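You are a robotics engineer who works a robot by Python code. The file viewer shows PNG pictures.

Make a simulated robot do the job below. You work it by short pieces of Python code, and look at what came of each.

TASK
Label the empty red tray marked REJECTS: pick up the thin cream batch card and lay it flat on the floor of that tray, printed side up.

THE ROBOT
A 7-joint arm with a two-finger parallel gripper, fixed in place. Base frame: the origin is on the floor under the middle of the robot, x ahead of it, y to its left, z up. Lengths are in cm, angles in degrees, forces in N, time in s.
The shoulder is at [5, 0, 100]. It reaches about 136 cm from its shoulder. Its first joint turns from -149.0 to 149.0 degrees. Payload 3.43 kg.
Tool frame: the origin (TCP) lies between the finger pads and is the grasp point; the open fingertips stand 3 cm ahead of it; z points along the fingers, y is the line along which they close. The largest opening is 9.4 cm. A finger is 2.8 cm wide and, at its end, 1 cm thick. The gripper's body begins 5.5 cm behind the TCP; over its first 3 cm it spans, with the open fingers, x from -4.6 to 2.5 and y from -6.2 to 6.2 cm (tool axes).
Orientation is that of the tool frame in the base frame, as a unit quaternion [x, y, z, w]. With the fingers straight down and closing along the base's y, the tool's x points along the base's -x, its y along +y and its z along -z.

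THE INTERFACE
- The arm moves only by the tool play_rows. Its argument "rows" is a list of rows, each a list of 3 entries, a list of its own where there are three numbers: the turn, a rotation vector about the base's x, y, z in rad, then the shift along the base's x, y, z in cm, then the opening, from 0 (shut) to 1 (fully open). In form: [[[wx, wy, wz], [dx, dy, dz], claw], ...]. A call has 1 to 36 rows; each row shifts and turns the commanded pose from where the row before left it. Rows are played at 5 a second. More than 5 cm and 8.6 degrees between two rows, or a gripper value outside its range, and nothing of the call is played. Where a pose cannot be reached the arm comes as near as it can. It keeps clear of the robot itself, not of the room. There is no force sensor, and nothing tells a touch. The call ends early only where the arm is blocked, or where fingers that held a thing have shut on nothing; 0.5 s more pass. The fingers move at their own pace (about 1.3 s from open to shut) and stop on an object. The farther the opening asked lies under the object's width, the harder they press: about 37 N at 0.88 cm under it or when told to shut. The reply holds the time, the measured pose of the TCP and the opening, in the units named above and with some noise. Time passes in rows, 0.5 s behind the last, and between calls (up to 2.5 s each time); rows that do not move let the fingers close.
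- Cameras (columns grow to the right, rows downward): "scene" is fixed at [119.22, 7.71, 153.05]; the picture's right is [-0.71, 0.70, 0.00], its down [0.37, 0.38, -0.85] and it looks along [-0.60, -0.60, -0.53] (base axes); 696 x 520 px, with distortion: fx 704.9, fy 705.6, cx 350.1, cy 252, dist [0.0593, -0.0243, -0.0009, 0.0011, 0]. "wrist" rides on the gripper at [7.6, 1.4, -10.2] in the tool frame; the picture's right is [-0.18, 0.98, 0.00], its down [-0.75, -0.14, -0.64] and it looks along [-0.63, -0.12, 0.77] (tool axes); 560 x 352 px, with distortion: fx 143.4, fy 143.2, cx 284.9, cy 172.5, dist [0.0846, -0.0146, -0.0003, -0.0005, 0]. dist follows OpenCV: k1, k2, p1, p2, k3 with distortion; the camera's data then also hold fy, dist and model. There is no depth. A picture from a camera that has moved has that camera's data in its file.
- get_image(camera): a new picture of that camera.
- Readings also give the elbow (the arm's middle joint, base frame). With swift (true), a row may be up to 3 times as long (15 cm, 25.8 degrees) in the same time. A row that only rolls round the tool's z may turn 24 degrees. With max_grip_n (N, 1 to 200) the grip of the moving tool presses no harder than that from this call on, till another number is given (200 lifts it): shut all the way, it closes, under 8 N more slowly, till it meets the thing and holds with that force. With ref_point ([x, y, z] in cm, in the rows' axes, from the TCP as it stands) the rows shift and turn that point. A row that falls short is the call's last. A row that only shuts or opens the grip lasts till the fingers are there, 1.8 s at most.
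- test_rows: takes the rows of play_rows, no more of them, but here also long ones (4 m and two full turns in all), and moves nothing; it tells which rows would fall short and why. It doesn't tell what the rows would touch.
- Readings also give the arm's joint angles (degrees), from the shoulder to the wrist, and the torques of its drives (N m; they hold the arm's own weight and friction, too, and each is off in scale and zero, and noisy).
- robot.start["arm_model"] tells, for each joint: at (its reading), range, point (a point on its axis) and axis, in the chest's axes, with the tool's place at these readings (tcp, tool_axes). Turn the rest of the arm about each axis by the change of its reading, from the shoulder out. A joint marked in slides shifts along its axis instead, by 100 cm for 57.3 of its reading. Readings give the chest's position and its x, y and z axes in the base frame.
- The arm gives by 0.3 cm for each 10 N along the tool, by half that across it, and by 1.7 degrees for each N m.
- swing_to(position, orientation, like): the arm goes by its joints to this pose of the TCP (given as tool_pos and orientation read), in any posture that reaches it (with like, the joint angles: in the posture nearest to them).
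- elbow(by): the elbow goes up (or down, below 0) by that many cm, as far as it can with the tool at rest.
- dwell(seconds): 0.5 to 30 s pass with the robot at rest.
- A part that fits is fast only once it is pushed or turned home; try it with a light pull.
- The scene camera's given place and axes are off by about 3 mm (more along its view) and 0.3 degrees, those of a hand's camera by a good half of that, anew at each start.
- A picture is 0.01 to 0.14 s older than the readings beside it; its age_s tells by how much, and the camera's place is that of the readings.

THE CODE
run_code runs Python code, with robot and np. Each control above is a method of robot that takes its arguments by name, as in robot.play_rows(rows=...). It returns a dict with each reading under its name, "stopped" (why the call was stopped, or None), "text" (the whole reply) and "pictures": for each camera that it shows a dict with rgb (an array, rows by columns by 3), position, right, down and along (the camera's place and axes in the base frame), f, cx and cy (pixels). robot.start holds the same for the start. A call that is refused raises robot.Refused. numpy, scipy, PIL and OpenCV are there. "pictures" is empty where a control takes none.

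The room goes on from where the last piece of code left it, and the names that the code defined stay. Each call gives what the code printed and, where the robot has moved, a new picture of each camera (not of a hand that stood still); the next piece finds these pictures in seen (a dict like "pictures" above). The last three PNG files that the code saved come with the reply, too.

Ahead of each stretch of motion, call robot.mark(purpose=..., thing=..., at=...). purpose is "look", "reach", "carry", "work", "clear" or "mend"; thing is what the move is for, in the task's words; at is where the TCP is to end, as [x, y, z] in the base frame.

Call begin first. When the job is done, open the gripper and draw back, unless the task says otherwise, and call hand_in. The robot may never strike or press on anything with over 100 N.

Request:
begin()

```text
The code runs in /workdir/runs/start0.
t: 0.0
tool_pos: [76.48, -8.4, 108.08]
orientation: [0.0, 1.0, 0.0, 0.0]
opening: 9.4
joint angles: [6.7, 111.3, 11.3, 4.3, 0.0, -111.2, -6.8]
joint torques: [-0.82, 24.24, 14.76, 9.9, -0.02, 0.02, -0.02]
elbow: [67.13, -7.62, 124.36]
chest position: [0.07, -0.0, 100.0]
chest axes: [[1.0, 0.0002, 0.0], [-0.0002, 1.0, 0.0], [0.0, 0.0, 1.0]]
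at 0 s; pictures: scene, wrist
```

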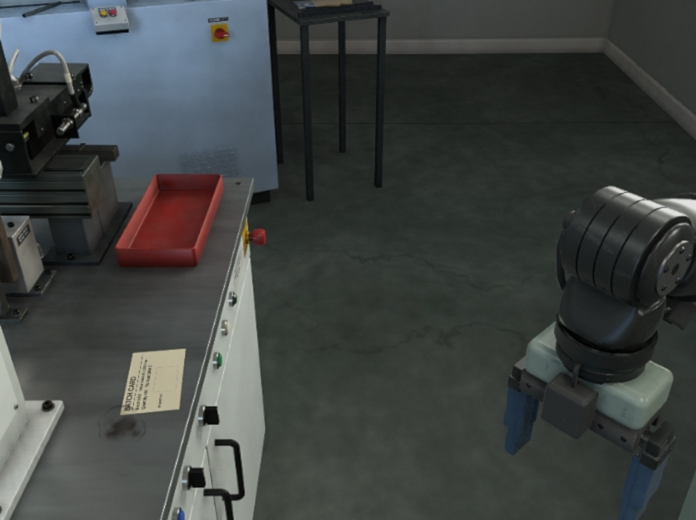

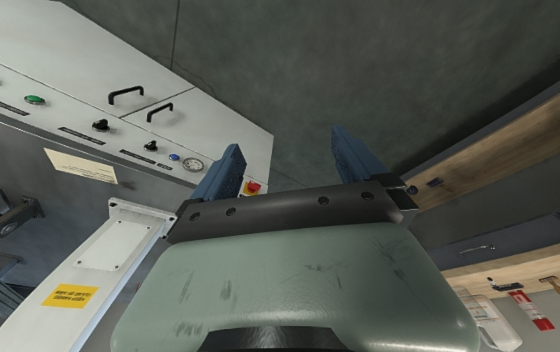

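```python
s=robot.start
for k,v in s.items():
    if k!='pictures': print(k,v)
for c,p in s['pictures'].items():
    print(c,{k:v for k,v in p.items() if k!='rgb'})
from PIL import Image
im=Image.fromarray(s['pictures']['scene']['rgb'])
im.crop((80,320,280,470)).resize((1200,900),Image.LANCZOS).save('a.png')
im.crop((80,150,300,300)).resize((1320,900),Image.LANCZOS).save('b.png')
Image.fromarray(s['pictures']['wrist']['rgb']).resize((1680,1056),Image.LANCZOS).save('c.png')
```

```text
stopped None
text t: 0.0
tool_pos: [76.48, -8.4, 108.08]
orientation: [0.0, 1.0, 0.0, 0.0]
opening: 9.4
joint angles: [6.7, 111.3, 11.3, 4.3, 0.0, -111.2, -6.8]
joint torques: [-0.82, 24.24, 14.76, 9.9, -0.02, 0.02, -0.02]
elbow: [67.13, -7.62, 124.36]
chest position: [0.07, -0.0, 100.0]
chest axes: [[1.0, 0.0002, 0.0], [-0.0002, 1.0, 0.0], [0.0, 0.0, 1.0]]
t 0.0
tool_pos [76.48, -8.4, 108.08]
orientation [0.0, 1.0, 0.0, 0.0]
opening 9.4
joint angles [6.7, 111.3, 11.3, 4.3, 0.0, -111.2, -6.8]
joint torques [-0.82, 24.24, 14.76, 9.9, -0.02, 0.02, -0.02]
elbow [67.13, -7.62, 124.36]
chest position [0.07, -0.0, 100.0]
chest axes [[1.0, 0.0002, 0.0], [-0.0002, 1.0, 0.0], [0.0, 0.0, 1.0]]
arm_model {'at': [6.73, 111.28, 11.28, 4.29, -0.03, -111.24, -6.76], 'range': [[-147.0, 147.0], [38.0, 138.0], [0.0, 19.0], [0.0, 19.0], [-164.0, 164.0], [-115.0, 115.0], [-172.0, 172.0]], 'point': [[5.0, 0.0, -13.0], [5.0, 0.0, 0.0], [58.39, -6.3, 20.94], [67.17, -7.34, 24.38], [67.17, -7.34, 24.38], [76.43, -8.43, 28.01], [76.43, -8.43, 21.51]], 'axis': [[0.0, 0.0, -1.0], [-0.1172, -0.9931, 0.0], [0.9254, -0.1092, 0.3629], [0.9254, -0.1092, 0.3629], [0.9254, -0.1092, 0.3629], [-0.1174, -0.9931, 0.0005], [0.0005, -0.0006, -1.0]], 'slides': [False, False, True, True, False, False, False], 'tcp': [76.44, -8.44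, 8.01], 'tool_axes': [[-1.0, -0.0003, -0.0005], [-0.0003, 1.0, -0.0006], [0.0005, -0.0006, -1.0]]}
scene {'position': array([119.22,   7.71, 153.05]), 'right': array([-0.7092,  0.705 ,  0.    ]), 'down': array([ 0.3733,  0.3755, -0.8483]), 'along': array([-0.598 , -0.6017, -0.5295]), 'f': 704.9, 'cx': 350.1, 'cy': 252.0, 'fy': 705.6, 'dist': array([ 0.0593, -0.0243, -0.0009,  0.0011,  0.    ]), 'model': 'radial', 'age_s': 0.027}
wrist {'position': array([ 68.83,  -6.89, 118.42]), 'right': array([ 1.826e-01,  9.832e-01, -2.000e-04]), 'down': array([ 0.7544, -0.14  ,  0.6413]), 'along': array([ 0.6305, -0.1172, -0.7673]), 'f': 143.4, 'cx': 284.9, 'cy': 172.5, 'fy': 143.2, 'dist': array([ 0.0846, -0.0146, -0.0003, -0.0005,  0.    ]), 'model': 'radial', 'age_s': 0.028}
at 0 s; pictures: a.png, b.png, c.png
```

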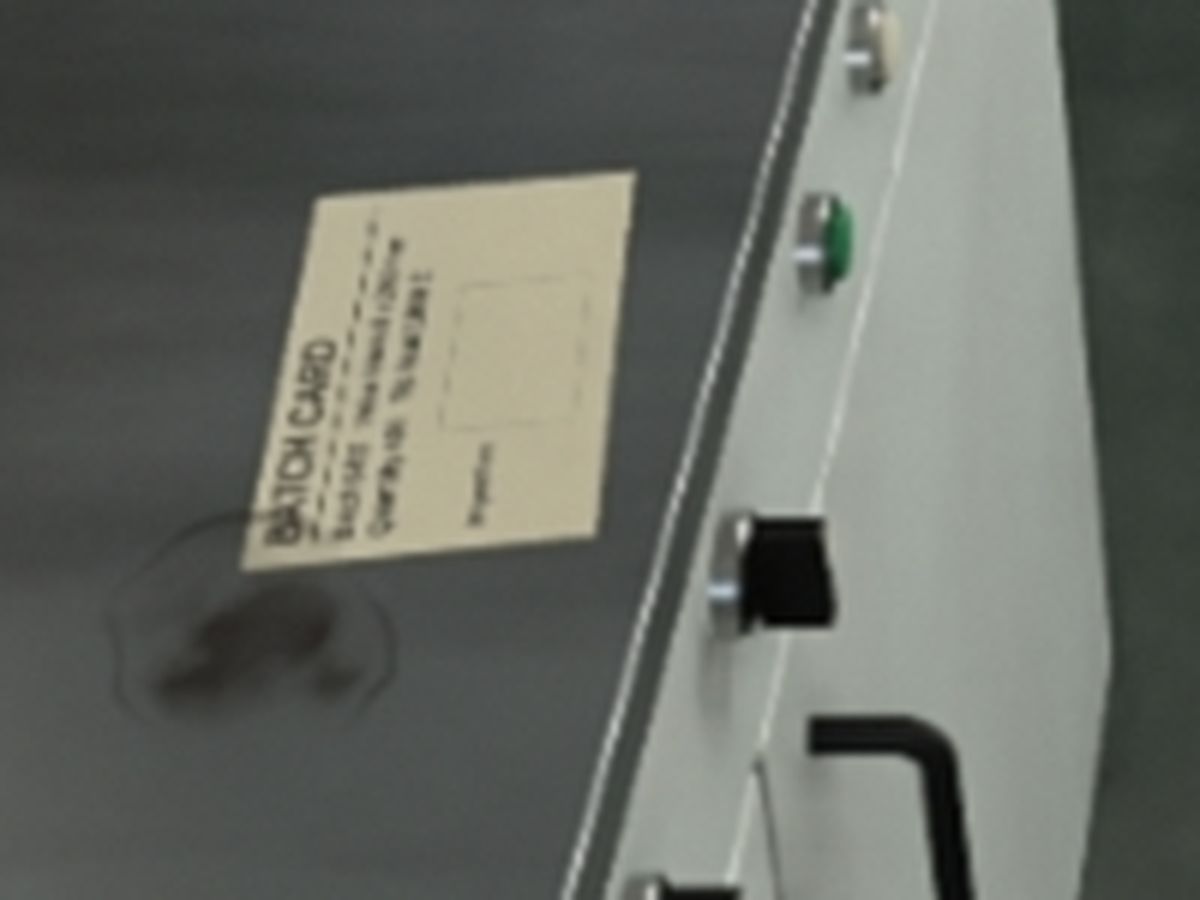

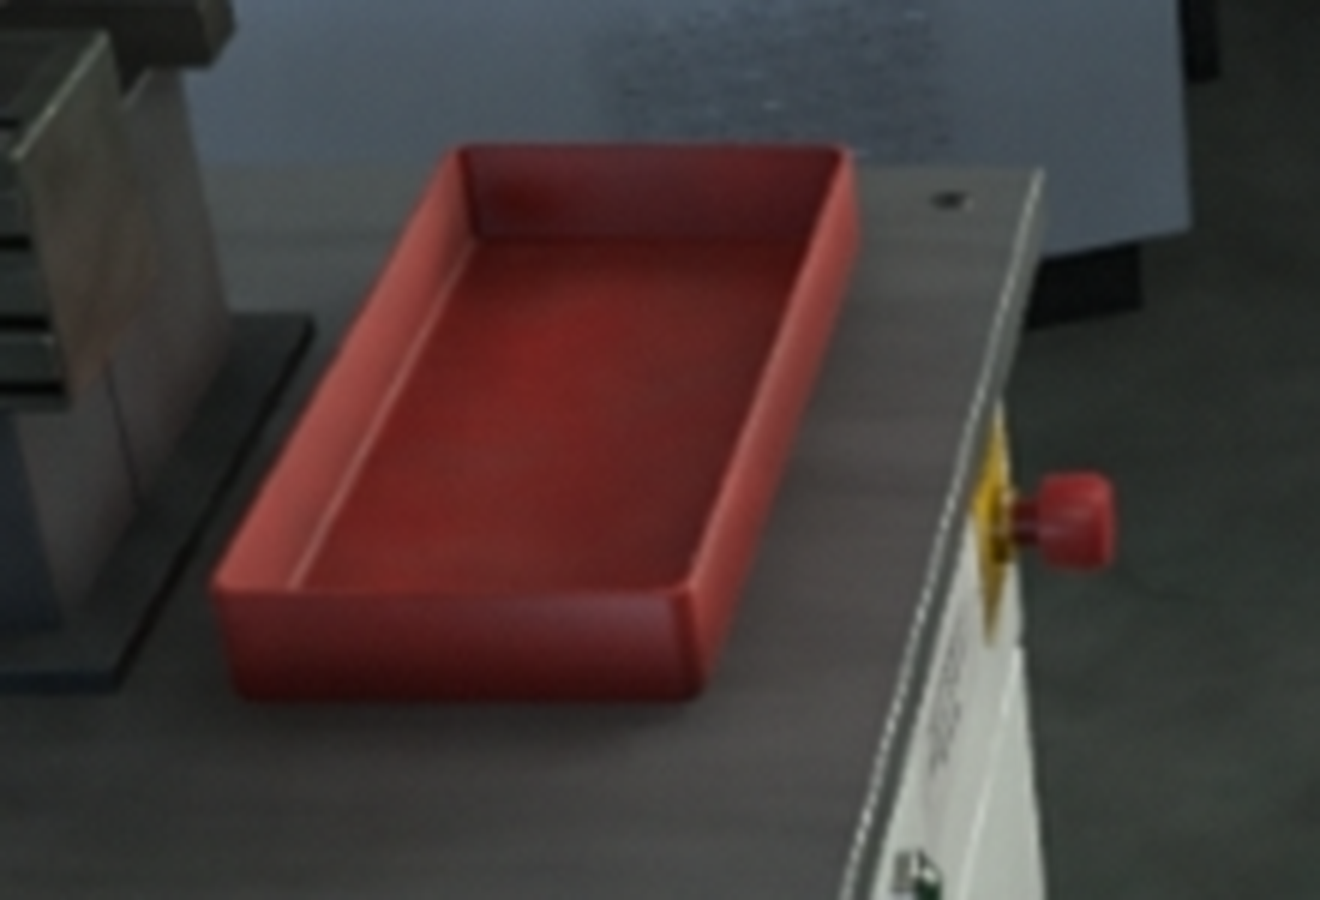

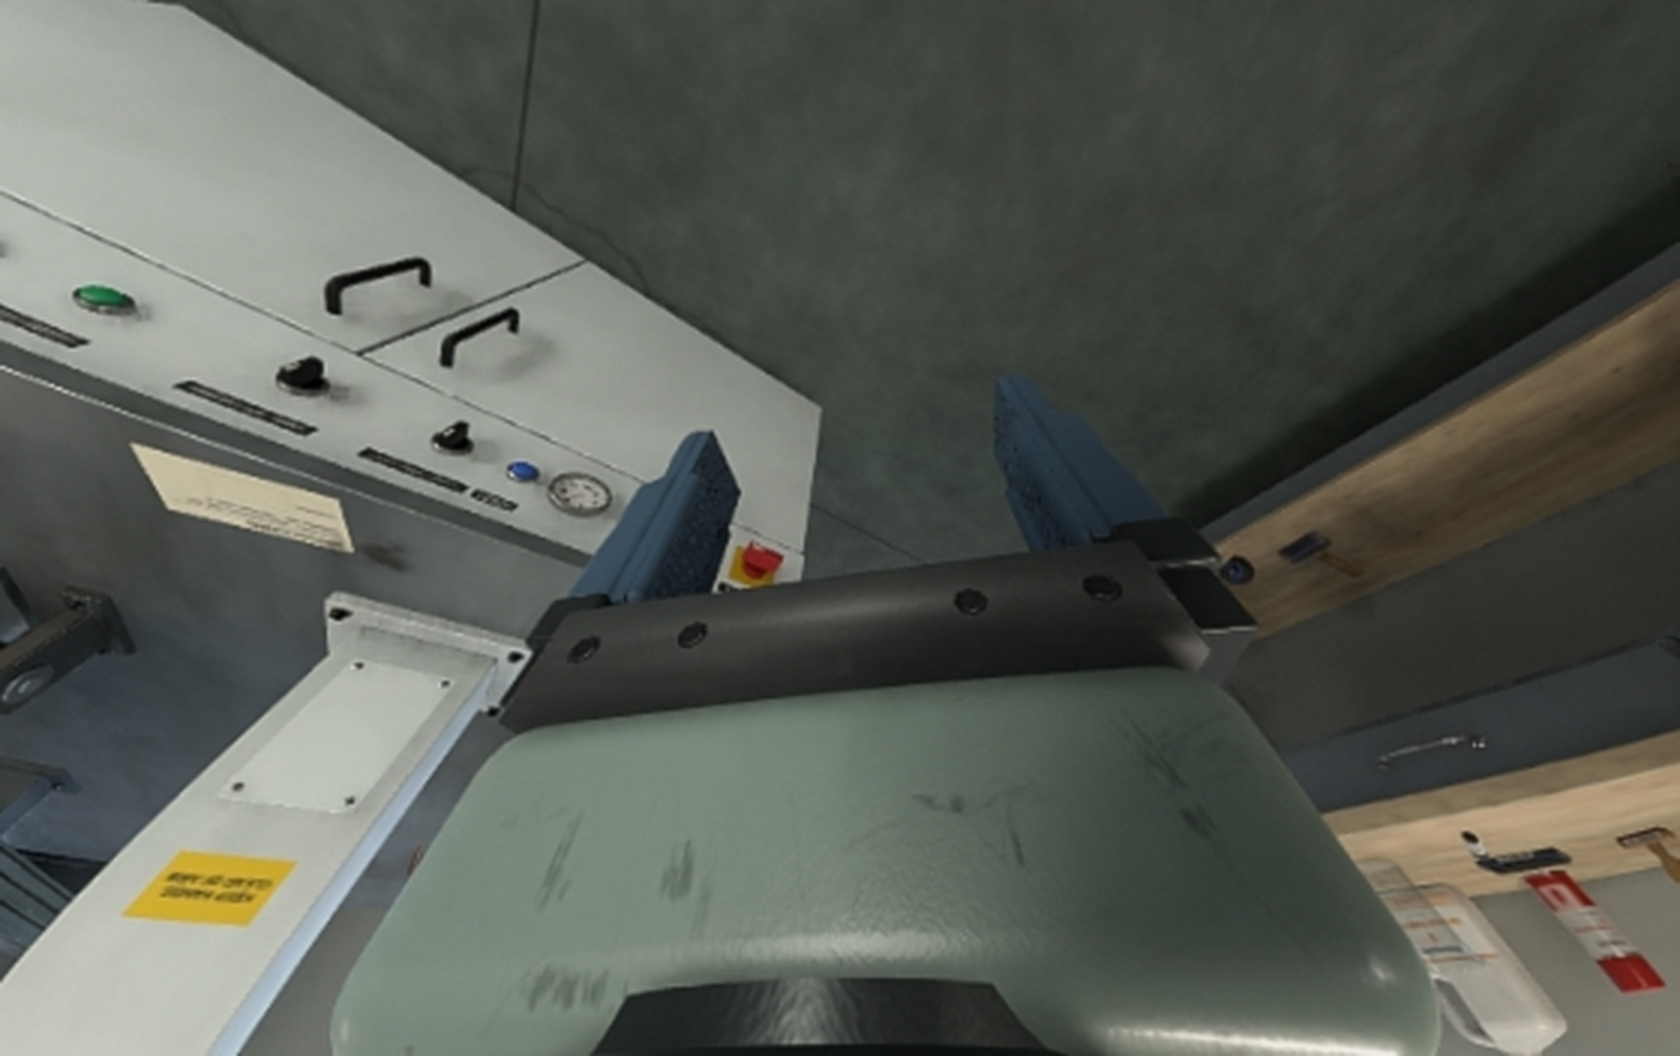

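```python
import cv2
from scipy.spatial.transform import Rotation as R
np.set_printoptions(precision=3,suppress=True)
def K(p): return np.array([[p['f'],0,p['cx']],[0,p['fy'],p['cy']],[0,0,1.]])
def Rc(p):
    M=np.array([p['right'],p['down'],p['along']]).T
    u,_,vt=np.linalg.svd(M); return u@vt
def ray(p,uv):
    n=cv2.undistortPointsIter(np.array(uv,float).reshape(1,1,2),K(p),np.array(p['dist']),None,None,(3,200,1e-10)).ravel()
    d=Rc(p)@np.array([n[0],n[1],1]); return np.array(p['position'],float),d/np.linalg.norm(d)
def onz(p,uv,z):
    o,d=ray(p,uv); return o+d*(z-o[2])/d[2]
def proj(p,X):
    X=np.atleast_2d(X).astype(float)
    Xc=(X-p['position'])@Rc(p)
    return cv2.projectPoints(Xc,np.zeros(3),np.zeros(3),K(p),np.array(p['dist']))[0].reshape(-1,2)
def tri(obs):
    A=np.zeros((3,3));b=np.zeros(3);rs=[]
    for p,uv in obs:
        o,d=ray(p,uv);M=np.eye(3)-np.outer(d,d);A+=M;b+=M@o;rs.append((o,M))
    X=np.linalg.solve(A,b); return X,[round(np.linalg.norm(M@(X-o)),2) for o,M in rs]
S0=s['pictures']['scene'];W0=s['pictures']['wrist']
def avg(cam,n=8):
    ps=[robot.get_image(camera=cam)['pictures'][cam] for i in range(n)]
    p=dict(ps[0]); p['rgb']=np.mean([q['rgb'].astype(float) for q in ps],0).round().astype(np.uint8)
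    for k in['position','right','down','along']: p[k]=np.mean([q[k] for q in ps],0)
    return p
S0=avg('scene');W0=avg('wrist')
def crop(p,box,sc,name):
    Image.fromarray(p['rgb']).crop(box).resize(((box[2]-box[0])*sc,(box[3]-box[1])*sc),Image.BICUBIC).save(name)
sc=[(80+x/6-.5,320+y/6-.5) for x,y in [(637,171),(596,537),(242,571),(316,199)]]
wc=[(x/3-.5,y/3-.5) for x,y in [(131,443),(339,499),(354,553),(168,509)]]
for a,b in zip(sc,wc): print(tri([(S0,a),(W0,b)]))
print('green',tri([(S0,(80+840/6-.5,320+242/6-.5)),(W0,(103/3-.5,296/3-.5))]))
print('knob',tri([(S0,(80+825/6-.5,320+570/6-.5)),(W0,(312/3-.5,368/3-.5))]))
print('bolt',tri([(S0,(48,405)),(W0,(339/3-.5,613/3-.5))]))
crop(W0,(0,80,200,240),7,'a.png')
crop(S0,(0,0,348,260),4,'b.png')
crop(S0,(0,260,348,520),4,'c.png')
```

```text
(array([ 78.209, -68.892,  84.123]), [np.float64(0.13), np.float64(0.13)])
(array([ 86.005, -58.837,  83.939]), [np.float64(0.13), np.float64(0.13)])
(array([ 92.175, -63.502,  84.003]), [np.float64(0.14), np.float64(0.14)])
(array([ 84.389, -73.751,  84.06 ]), [np.float64(0.17), np.float64(0.17)])
green (array([ 68.826, -75.195,  72.354]), [np.float64(0.2), np.float64(0.2)])
knob (array([ 77.158, -64.215,  72.485]), [np.float64(0.15), np.float64(0.15)])
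bolt (array([ 98.615, -70.076,  85.682]), [np.float64(0.11), np.float64(0.11)])
at 0 s; pictures: a.png, b.png, c.png
```

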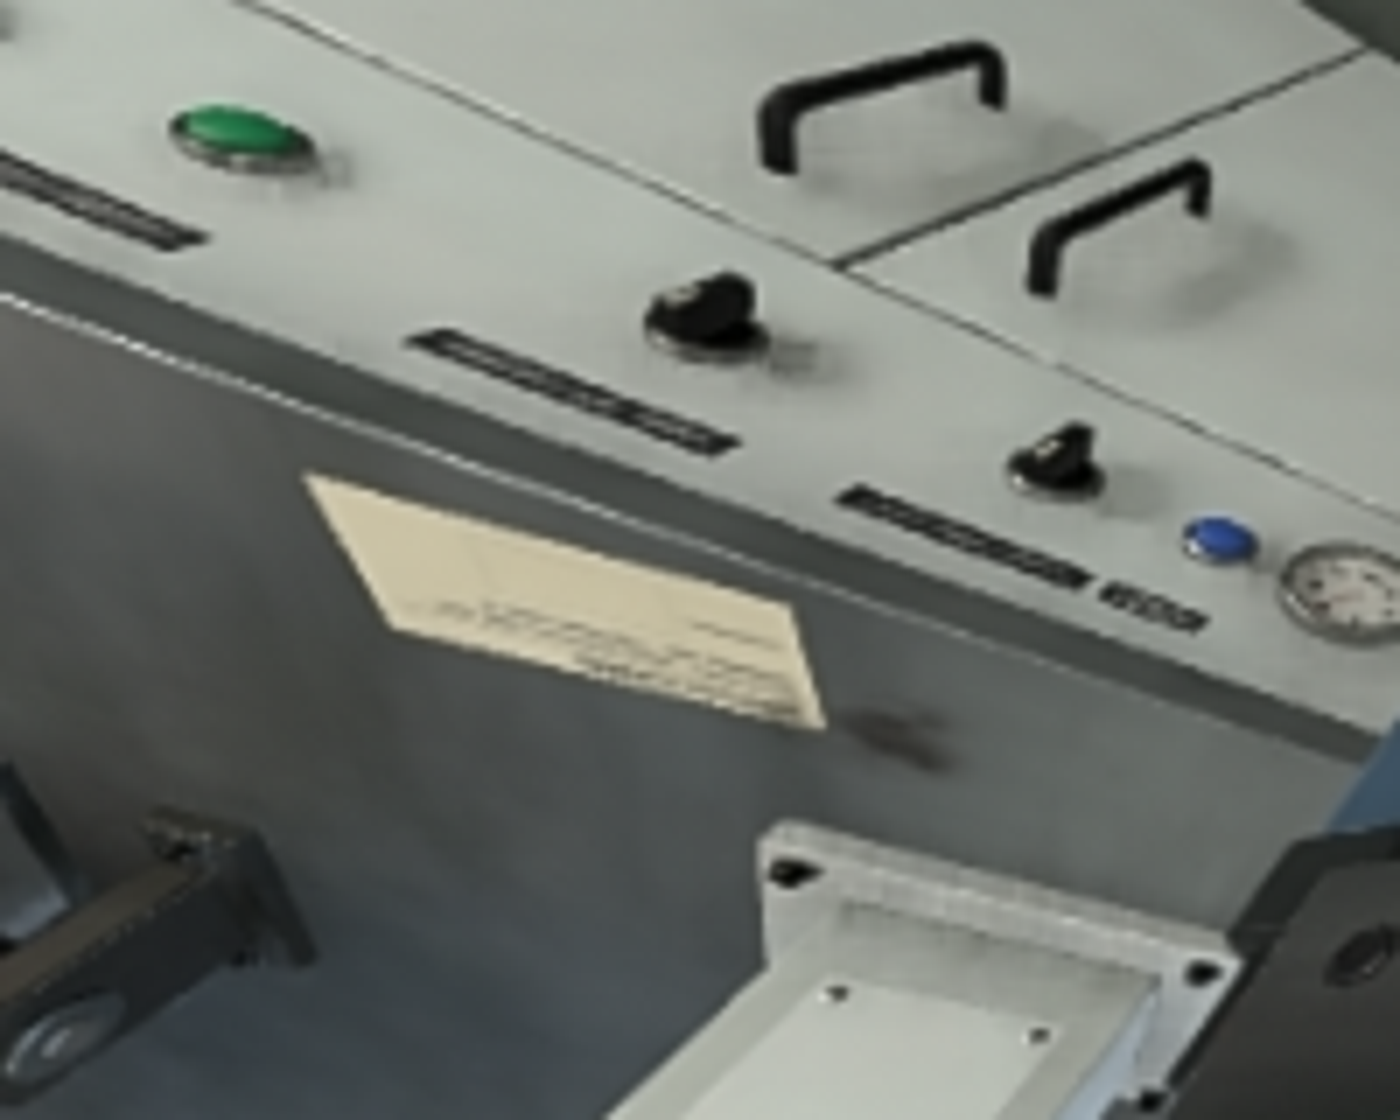

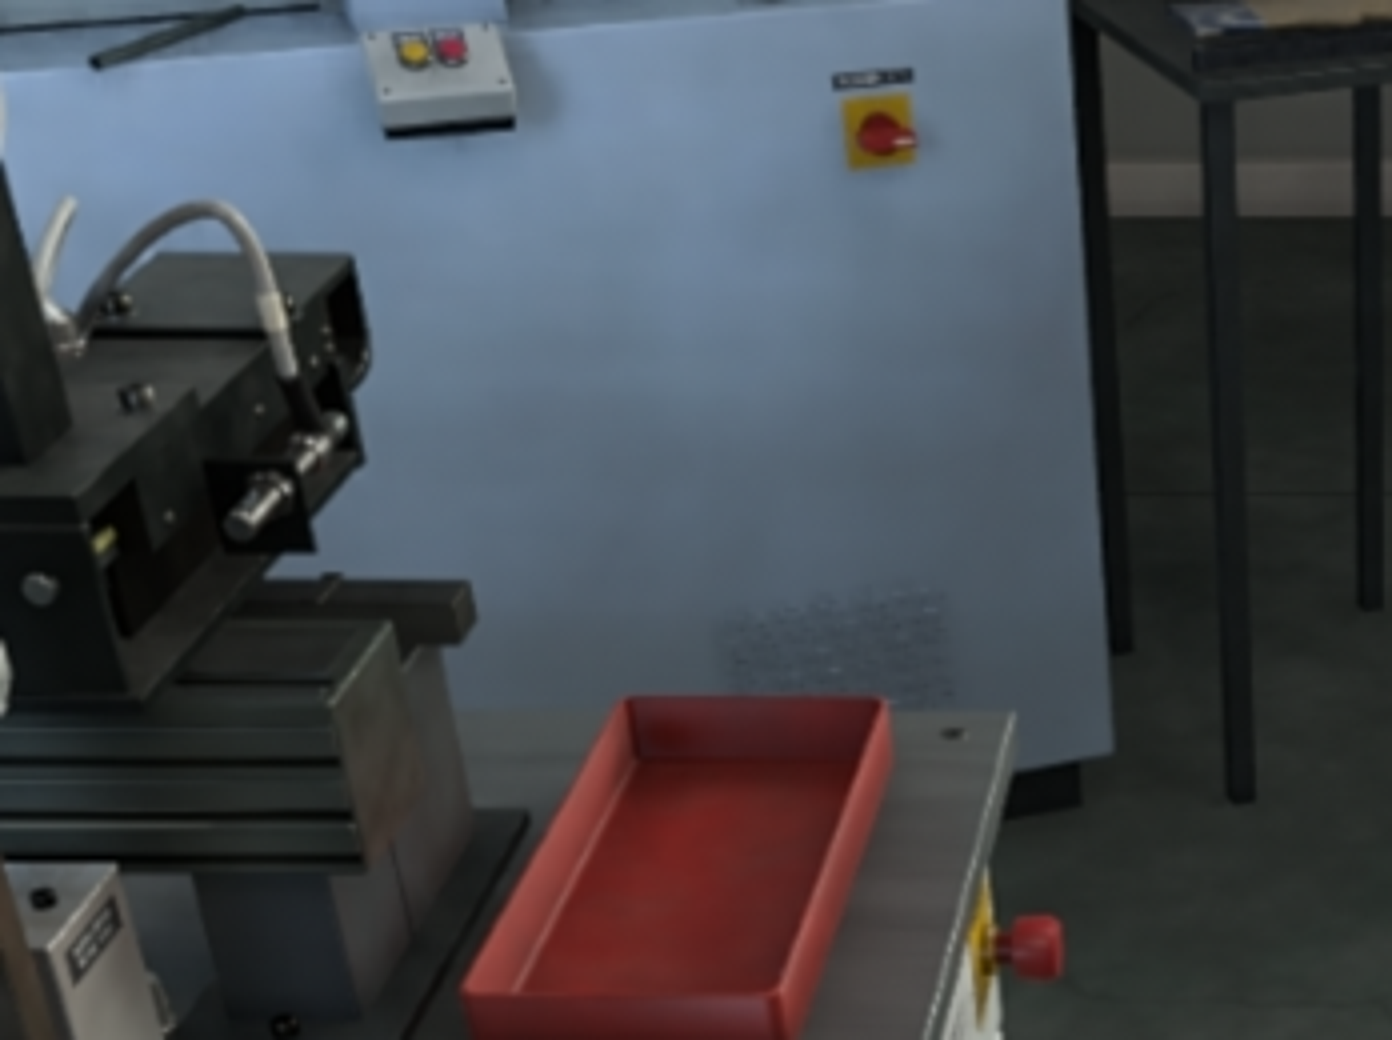

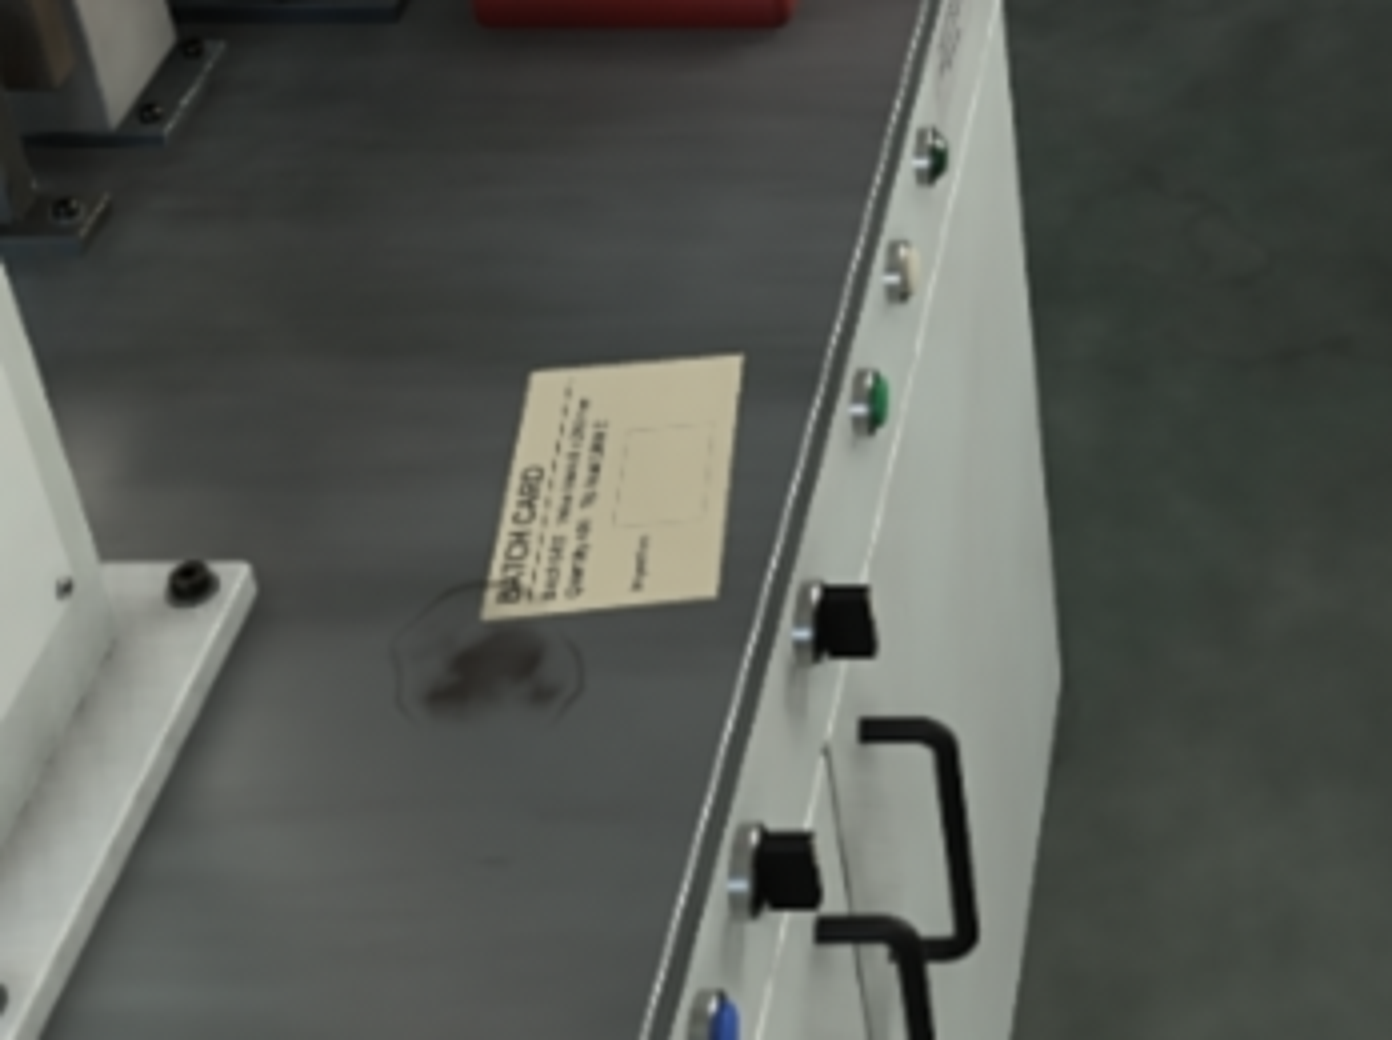

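```python
Z=84.05
e=[onz(S0,(x,y),Z) for x,y in [(1013/4-.5,712/4-.5),(926/4-.5,260-.5),(643/4-.5,260+1038/4-.5)]]
print(e)
ew=[onz(W0,(x/7-.5,80+y/7-.5),Z) for x,y in [(5,297),(480,468),(1000,647)]]
print(ew)
u=e[0]-e[2];u/=np.linalg.norm(u)  # along the edge toward the tray
n=np.array([-u[1],u[0],0]); print(u,n,np.degrees(np.arctan2(n[1],n[0])))
cc=np.array([onz(S0,a,Z) for a in sc]);C=cc.mean(0)
O=e[2]+u*((C-e[2])@u)
def B(X): X=np.array(X)-O; return np.array([X@u,X@n,X[...,2]]).T
def Wd(a,b,c): return O+a*u+b*n+np.array([0,0,c])
print('O',O,'card',B(cc),'edge w',B(ew))
f=lambda x,y:(80+x/6-.5,150+y/6-.5)
print('tray bottom near',B(onz(S0,f(238,700),Z)),B(onz(S0,f(700,700),Z)),'far right',B(onz(S0,f(860,235),Z)))
print('tray floor far',B(onz(S0,f(478,240),Z+.3)),B(onz(S0,f(292,585),Z+.3)))
for h in (3,3.5,4,4.5):
    print(h,[B(onz(S0,f(*q),Z+h)) for q in [(212,592),(692,592),(850,146),(455,146)]])
print('shoulder',B([5,0,100]),'tcp',B(s['tool_pos']))
print('green',B([68.826,-75.195,72.354]),'knob',B([77.158,-64.215,72.485]),'bolt',B([98.615,-70.076,85.682]))
print('machine base', B(onz(S0,f(315,325),Z)),B(onz(S0,f(120,690),Z)))
```

```text
[array([  34.625, -108.069,   84.05 ]), array([ 58.441, -84.114,  84.05 ]), array([ 97.327, -45.139,  84.05 ])]
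[array([ 71.364, -71.15 ,  84.05 ]), array([ 78.992, -63.389,  84.05 ]), array([ 89.258, -53.134,  84.05 ])]
[-0.706 -0.708  0.   ] [ 0.708 -0.706  0.   ] -44.89551758661009
O [ 80.89  -61.635  84.05 ] card [[ 6.914  3.203  0.   ]
 [-5.888  1.555  0.   ]
 [-6.89   9.219  0.   ]
 [ 5.863 10.962  0.   ]] edge w [[ 13.463  -0.033   0.   ]
 [  2.582  -0.107   0.   ]
 [-11.929  -0.073   0.   ]]
tray bottom near [29.537 19.495  0.   ] [29.551  5.85   0.   ] far right [60.062  5.787  0.   ]
tray floor far [58.99  19.136  0.3  ] [35.567 19.466  0.3  ]
3 [array([30.774, 20.081,  3.   ]), array([30.808,  5.973,  3.   ]), array([61.129,  6.015,  3.   ]), array([61.017, 20.02 ,  3.   ])]
3.5 [array([29.964, 19.764,  3.5  ]), array([29.997,  5.763,  3.5  ]), array([60.089,  5.804,  3.5  ]), array([59.978, 19.703,  3.5  ])]
4 [array([29.154, 19.446,  4.   ]), array([29.187,  5.553,  4.   ]), array([59.048,  5.594,  4.   ]), array([58.939, 19.386,  4.   ])]
4.5 [array([28.343, 19.129,  4.5  ]), array([28.376,  5.342,  4.5  ]), array([58.008,  5.383,  4.5  ]), array([57.899, 19.07 ,  4.5  ])]
shoulder [  9.902 -97.263  15.95 ] tcp [-34.599 -40.698  24.03 ]
green [ 18.121   1.025 -11.696] knob [  4.461  -0.823 -11.565] bolt [-6.531 18.514  1.632]
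machine base [53.119 23.404  0.   ] [30.078 23.124  0.   ]
at 0 s; pictures: none, as the robot has not moved
```

```python
S0=avg('scene',16);W0=avg('wrist',16)
def cropg(p,box,sc,name,g=0.6):
    a=(255*(p['rgb']/255.)**g).astype(np.uint8)
    Image.fromarray(a).crop(box).resize(((box[2]-box[0])*sc,(box[3]-box[1])*sc),Image.BICUBIC).save(name)
cropg(S0,(480,300,696,520),5,'a.png')
cropg(W0,(160,110,430,250),6,'b.png')
cropg(S0,(110,385,190,425),16,'c.png',1)
```

```text
at 0 s; pictures: a.png, b.png, c.png
```

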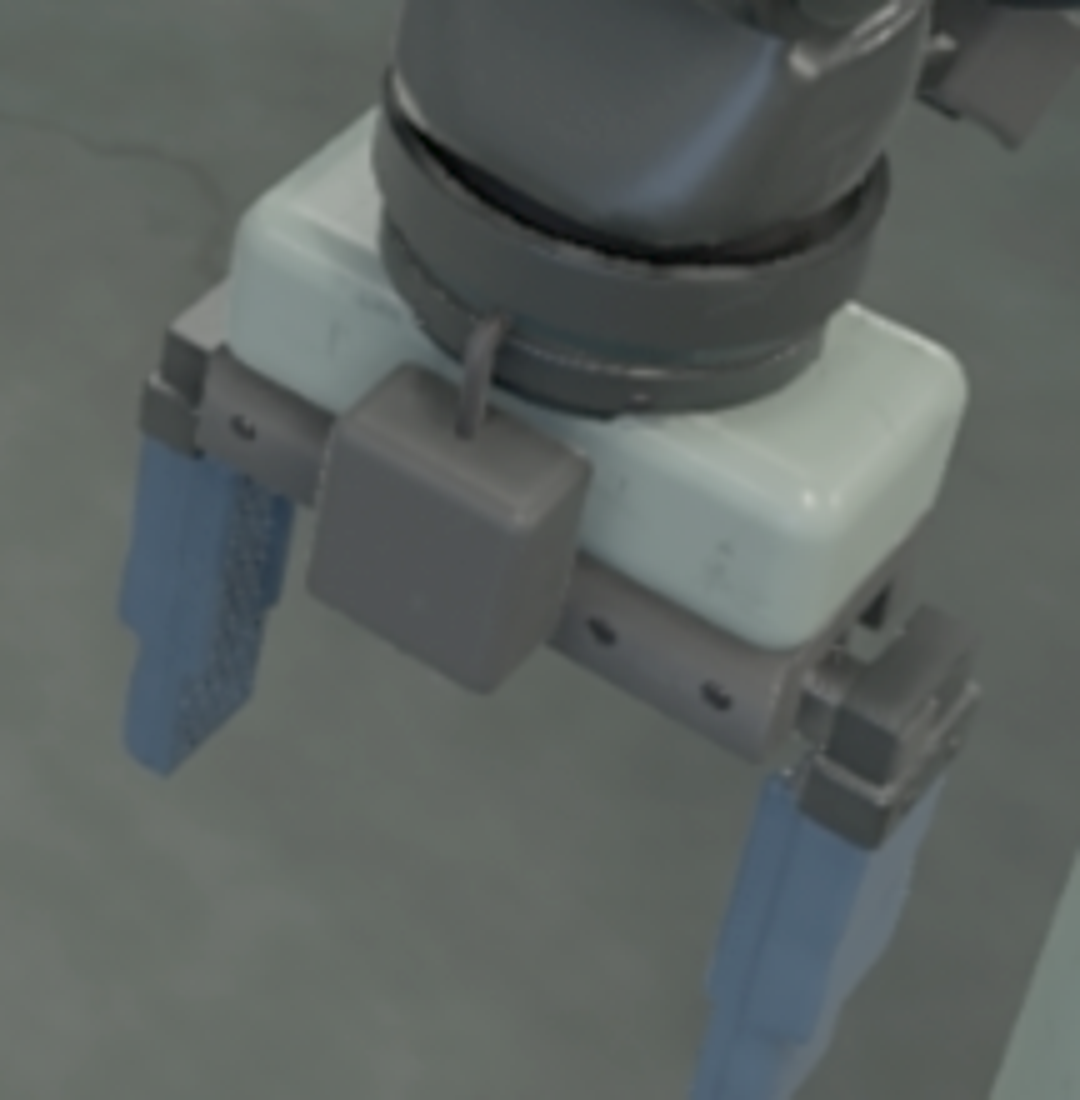

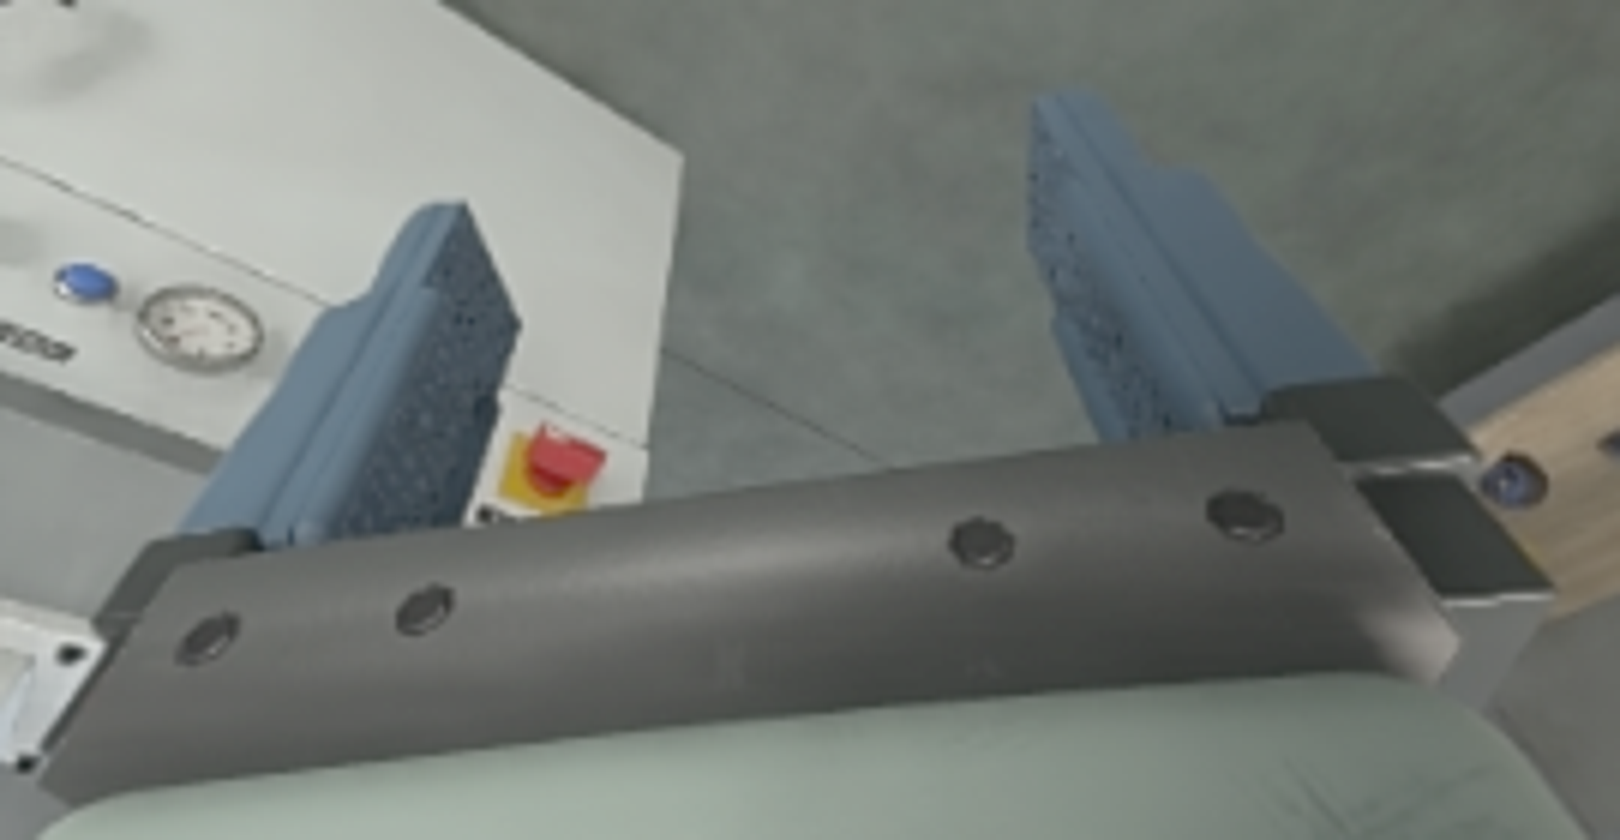

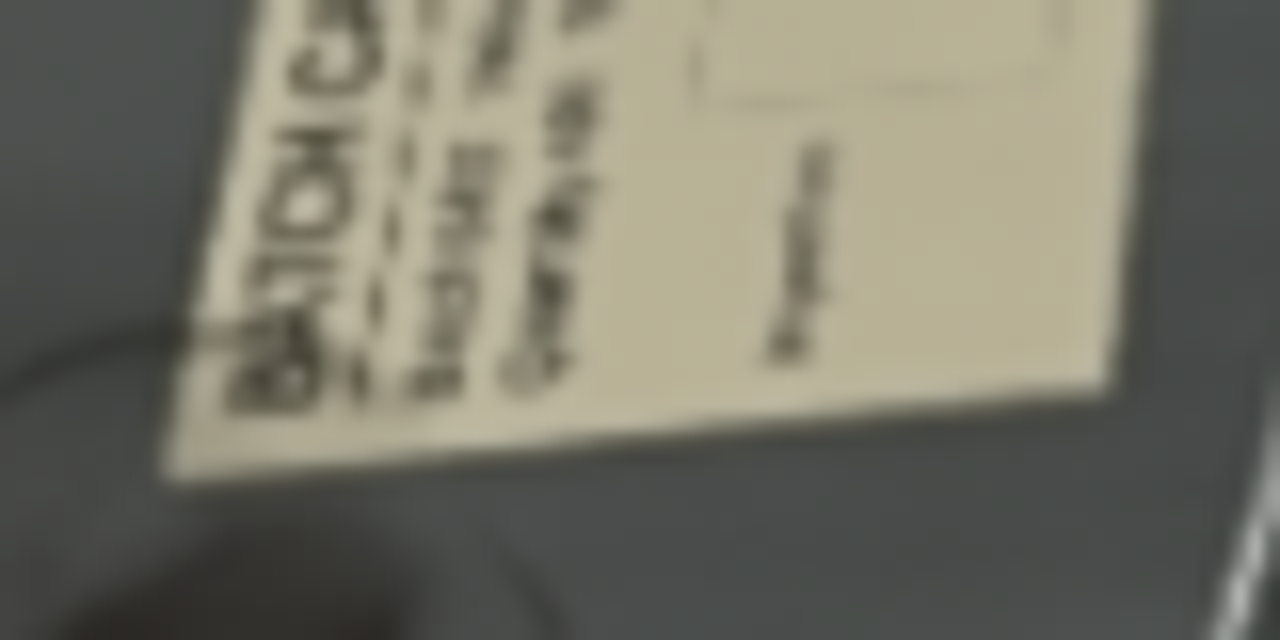

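```python
from scipy.spatial.transform import Slerp
from scipy.interpolate import PchipInterpolator
up=np.array([0,0,1.])
def Rt(pitch,yaw):
    # yaw>0: heading turned from n toward -u ; pitch>0: fingers point down
    h=np.cos(np.radians(yaw))*n-np.sin(np.radians(yaw))*u
    x=np.cross(h,up); t=np.radians(pitch)
    z=h*np.cos(t)-up*np.sin(t); y=np.cross(z,x)
    return R.from_matrix(np.array([x,y,z]).T)
def tcp_for(P,rot,ty):  # P: bench coords of the fingertip point at tool y=ty (y>0: lower finger)
    return Wd(*P)-rot.apply([0,ty,3])
cmd={'p':np.array(s['tool_pos'],float),'r':R.from_quat(s['orientation'])}
def mkrows(poses,c=None):
    c=c or cmd;p,r=c['p'],c['r'];rows=[]
    for P,Q,w in poses:
        rows.append([(Q*r.inv()).as_rotvec().tolist(),(P-p).tolist(),float(np.clip(w/9.4,0,1))]);p,r=P,Q
    return rows
def stats(rows): return len(rows),round(max(np.linalg.norm(r[1]) for r in rows),2),round(max(np.degrees(np.linalg.norm(r[0])) for r in rows),2)
def play(poses,**k):
    rows=mkrows(poses);print(stats(rows))
    r=robot.play_rows(rows=rows,**k)
    cmd['p'],cmd['r']=poses[-1][0],poses[-1][1]
    print(r['text']);print('stopped',r['stopped'],'err',np.array(r['tool_pos'])-cmd['p'],np.degrees((R.from_quat(r['orientation'])*cmd['r'].inv()).as_rotvec()))
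    return r
ss=lambda t:t*t*(3-2*t)
def line(P,Q,w0,w1,N,c=None):
    c=c or cmd
    sl=Slerp([0,1],R.concatenate([c['r'],Q]))
    return [(c['p']+(P-c['p'])*ss(i/N),sl(ss(i/N)),w0+(w1-w0)*ss(i/N)) for i in range(1,N+1)]
Q1=Rt(60,7.5);P1=tcp_for((0,6.3,3.5),Q1,-4.7)
print(Q1.as_matrix(),P1,B(P1),'lower tip',B(P1+Q1.apply([0,4.7,3])))
app=line(P1,Q1,9.4,9.4,19)
print(stats(mkrows(app)))
key=[(P1,Q1,9.4),(tcp_for((0,6.3,0),Q1,-4.7),Q1,9.4),(tcp_for((.6,1.3,0),Q1,-4.7),Q1,9.4),
 (tcp_for((.9,-.6,0),Rt(20,7.5),0),Rt(20,7.5),3),(tcp_for((.9,-.6,8),Rt(25,7.5),0),Rt(25,7.5),0),
 (tcp_for((44,13.5,10),Rt(35,0),0),Rt(35,0),0),(tcp_for((44,13.8,3.4),Rt(35,0),0),Rt(35,0),0),(tcp_for((44,11,1.2),Rt(65,0),1.5),Rt(65,0),3),(tcp_for((44,8,14),Rt(65,0),1.5),Rt(65,0),3)]
print(robot.test_rows(rows=mkrows(key))['text'])
print(robot.test_rows(rows=mkrows(app))['text'])
```

```text
[[-0.607 -0.688  0.397]
 [-0.794  0.526 -0.304]
 [ 0.    -0.5   -0.866]] [ 80.927 -62.699  87.798] [0.727 0.777 3.748] lower tip [ 1.063 -1.771 -1.2  ]
(19, np.float64(4.59), np.float64(4.73))
every row is in reach
every row is in reach
at 0 s; pictures: scene, wrist
```

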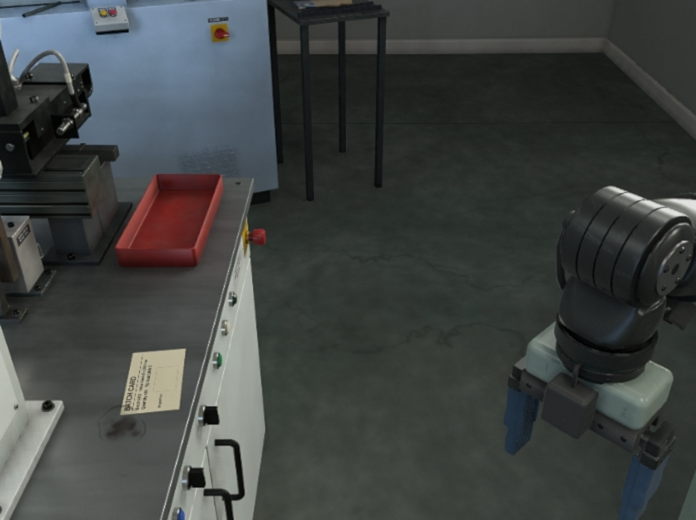

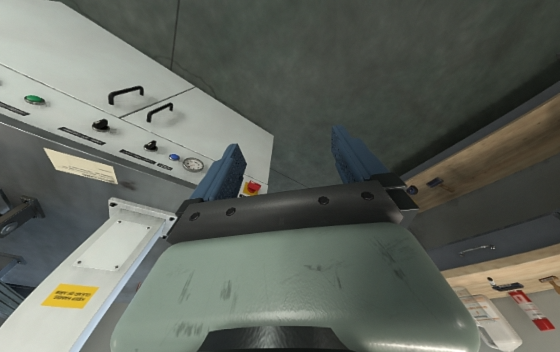

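```python
P1=tcp_for((0,6.2,4.0),Q1,-4.7)
robot.mark(purpose="reach",thing="thin cream batch card",at=tcp_for((0,6.3,0),Q1,-4.7).tolist())
r=play(line(P1,Q1,9.4,9.4,19))
S1=avg('scene',12);W1=avg('wrist',12)
cropg(S1,(90,280,330,460),6,'a.png',.8)
cropg(W1,(0,0,560,352),3,'b.png',.8)
```

```text
(19, np.float64(4.57), np.float64(4.73))
t: 4.2
tool_pos: [80.83, -62.7, 88.21]
orientation: [-0.426, 0.867, -0.232, 0.116]
opening: 9.4
joint angles: [39.9, 93.5, 14.0, 8.1, 1.4, -63.5, -92.6]
joint torques: [-0.44, 30.52, 1.94, 1.45, -0.08, 0.7, -0.02]
elbow: [65.1, -50.21, 104.94]
joints allow a turn about the tool's z of: [260.0, -80.0]
chest position: [0.07, -0.0, 100.0]
chest axes: [[1.0, 0.0, 0.0], [0.0, 1.0, 0.0], [0.0, 0.0, 1.0]]
stopped None err [-0.027 -0.072 -0.088] [ 0.122 -0.169 -0.217]
at 4 s; pictures: scene, wrist, a.png, b.png
```

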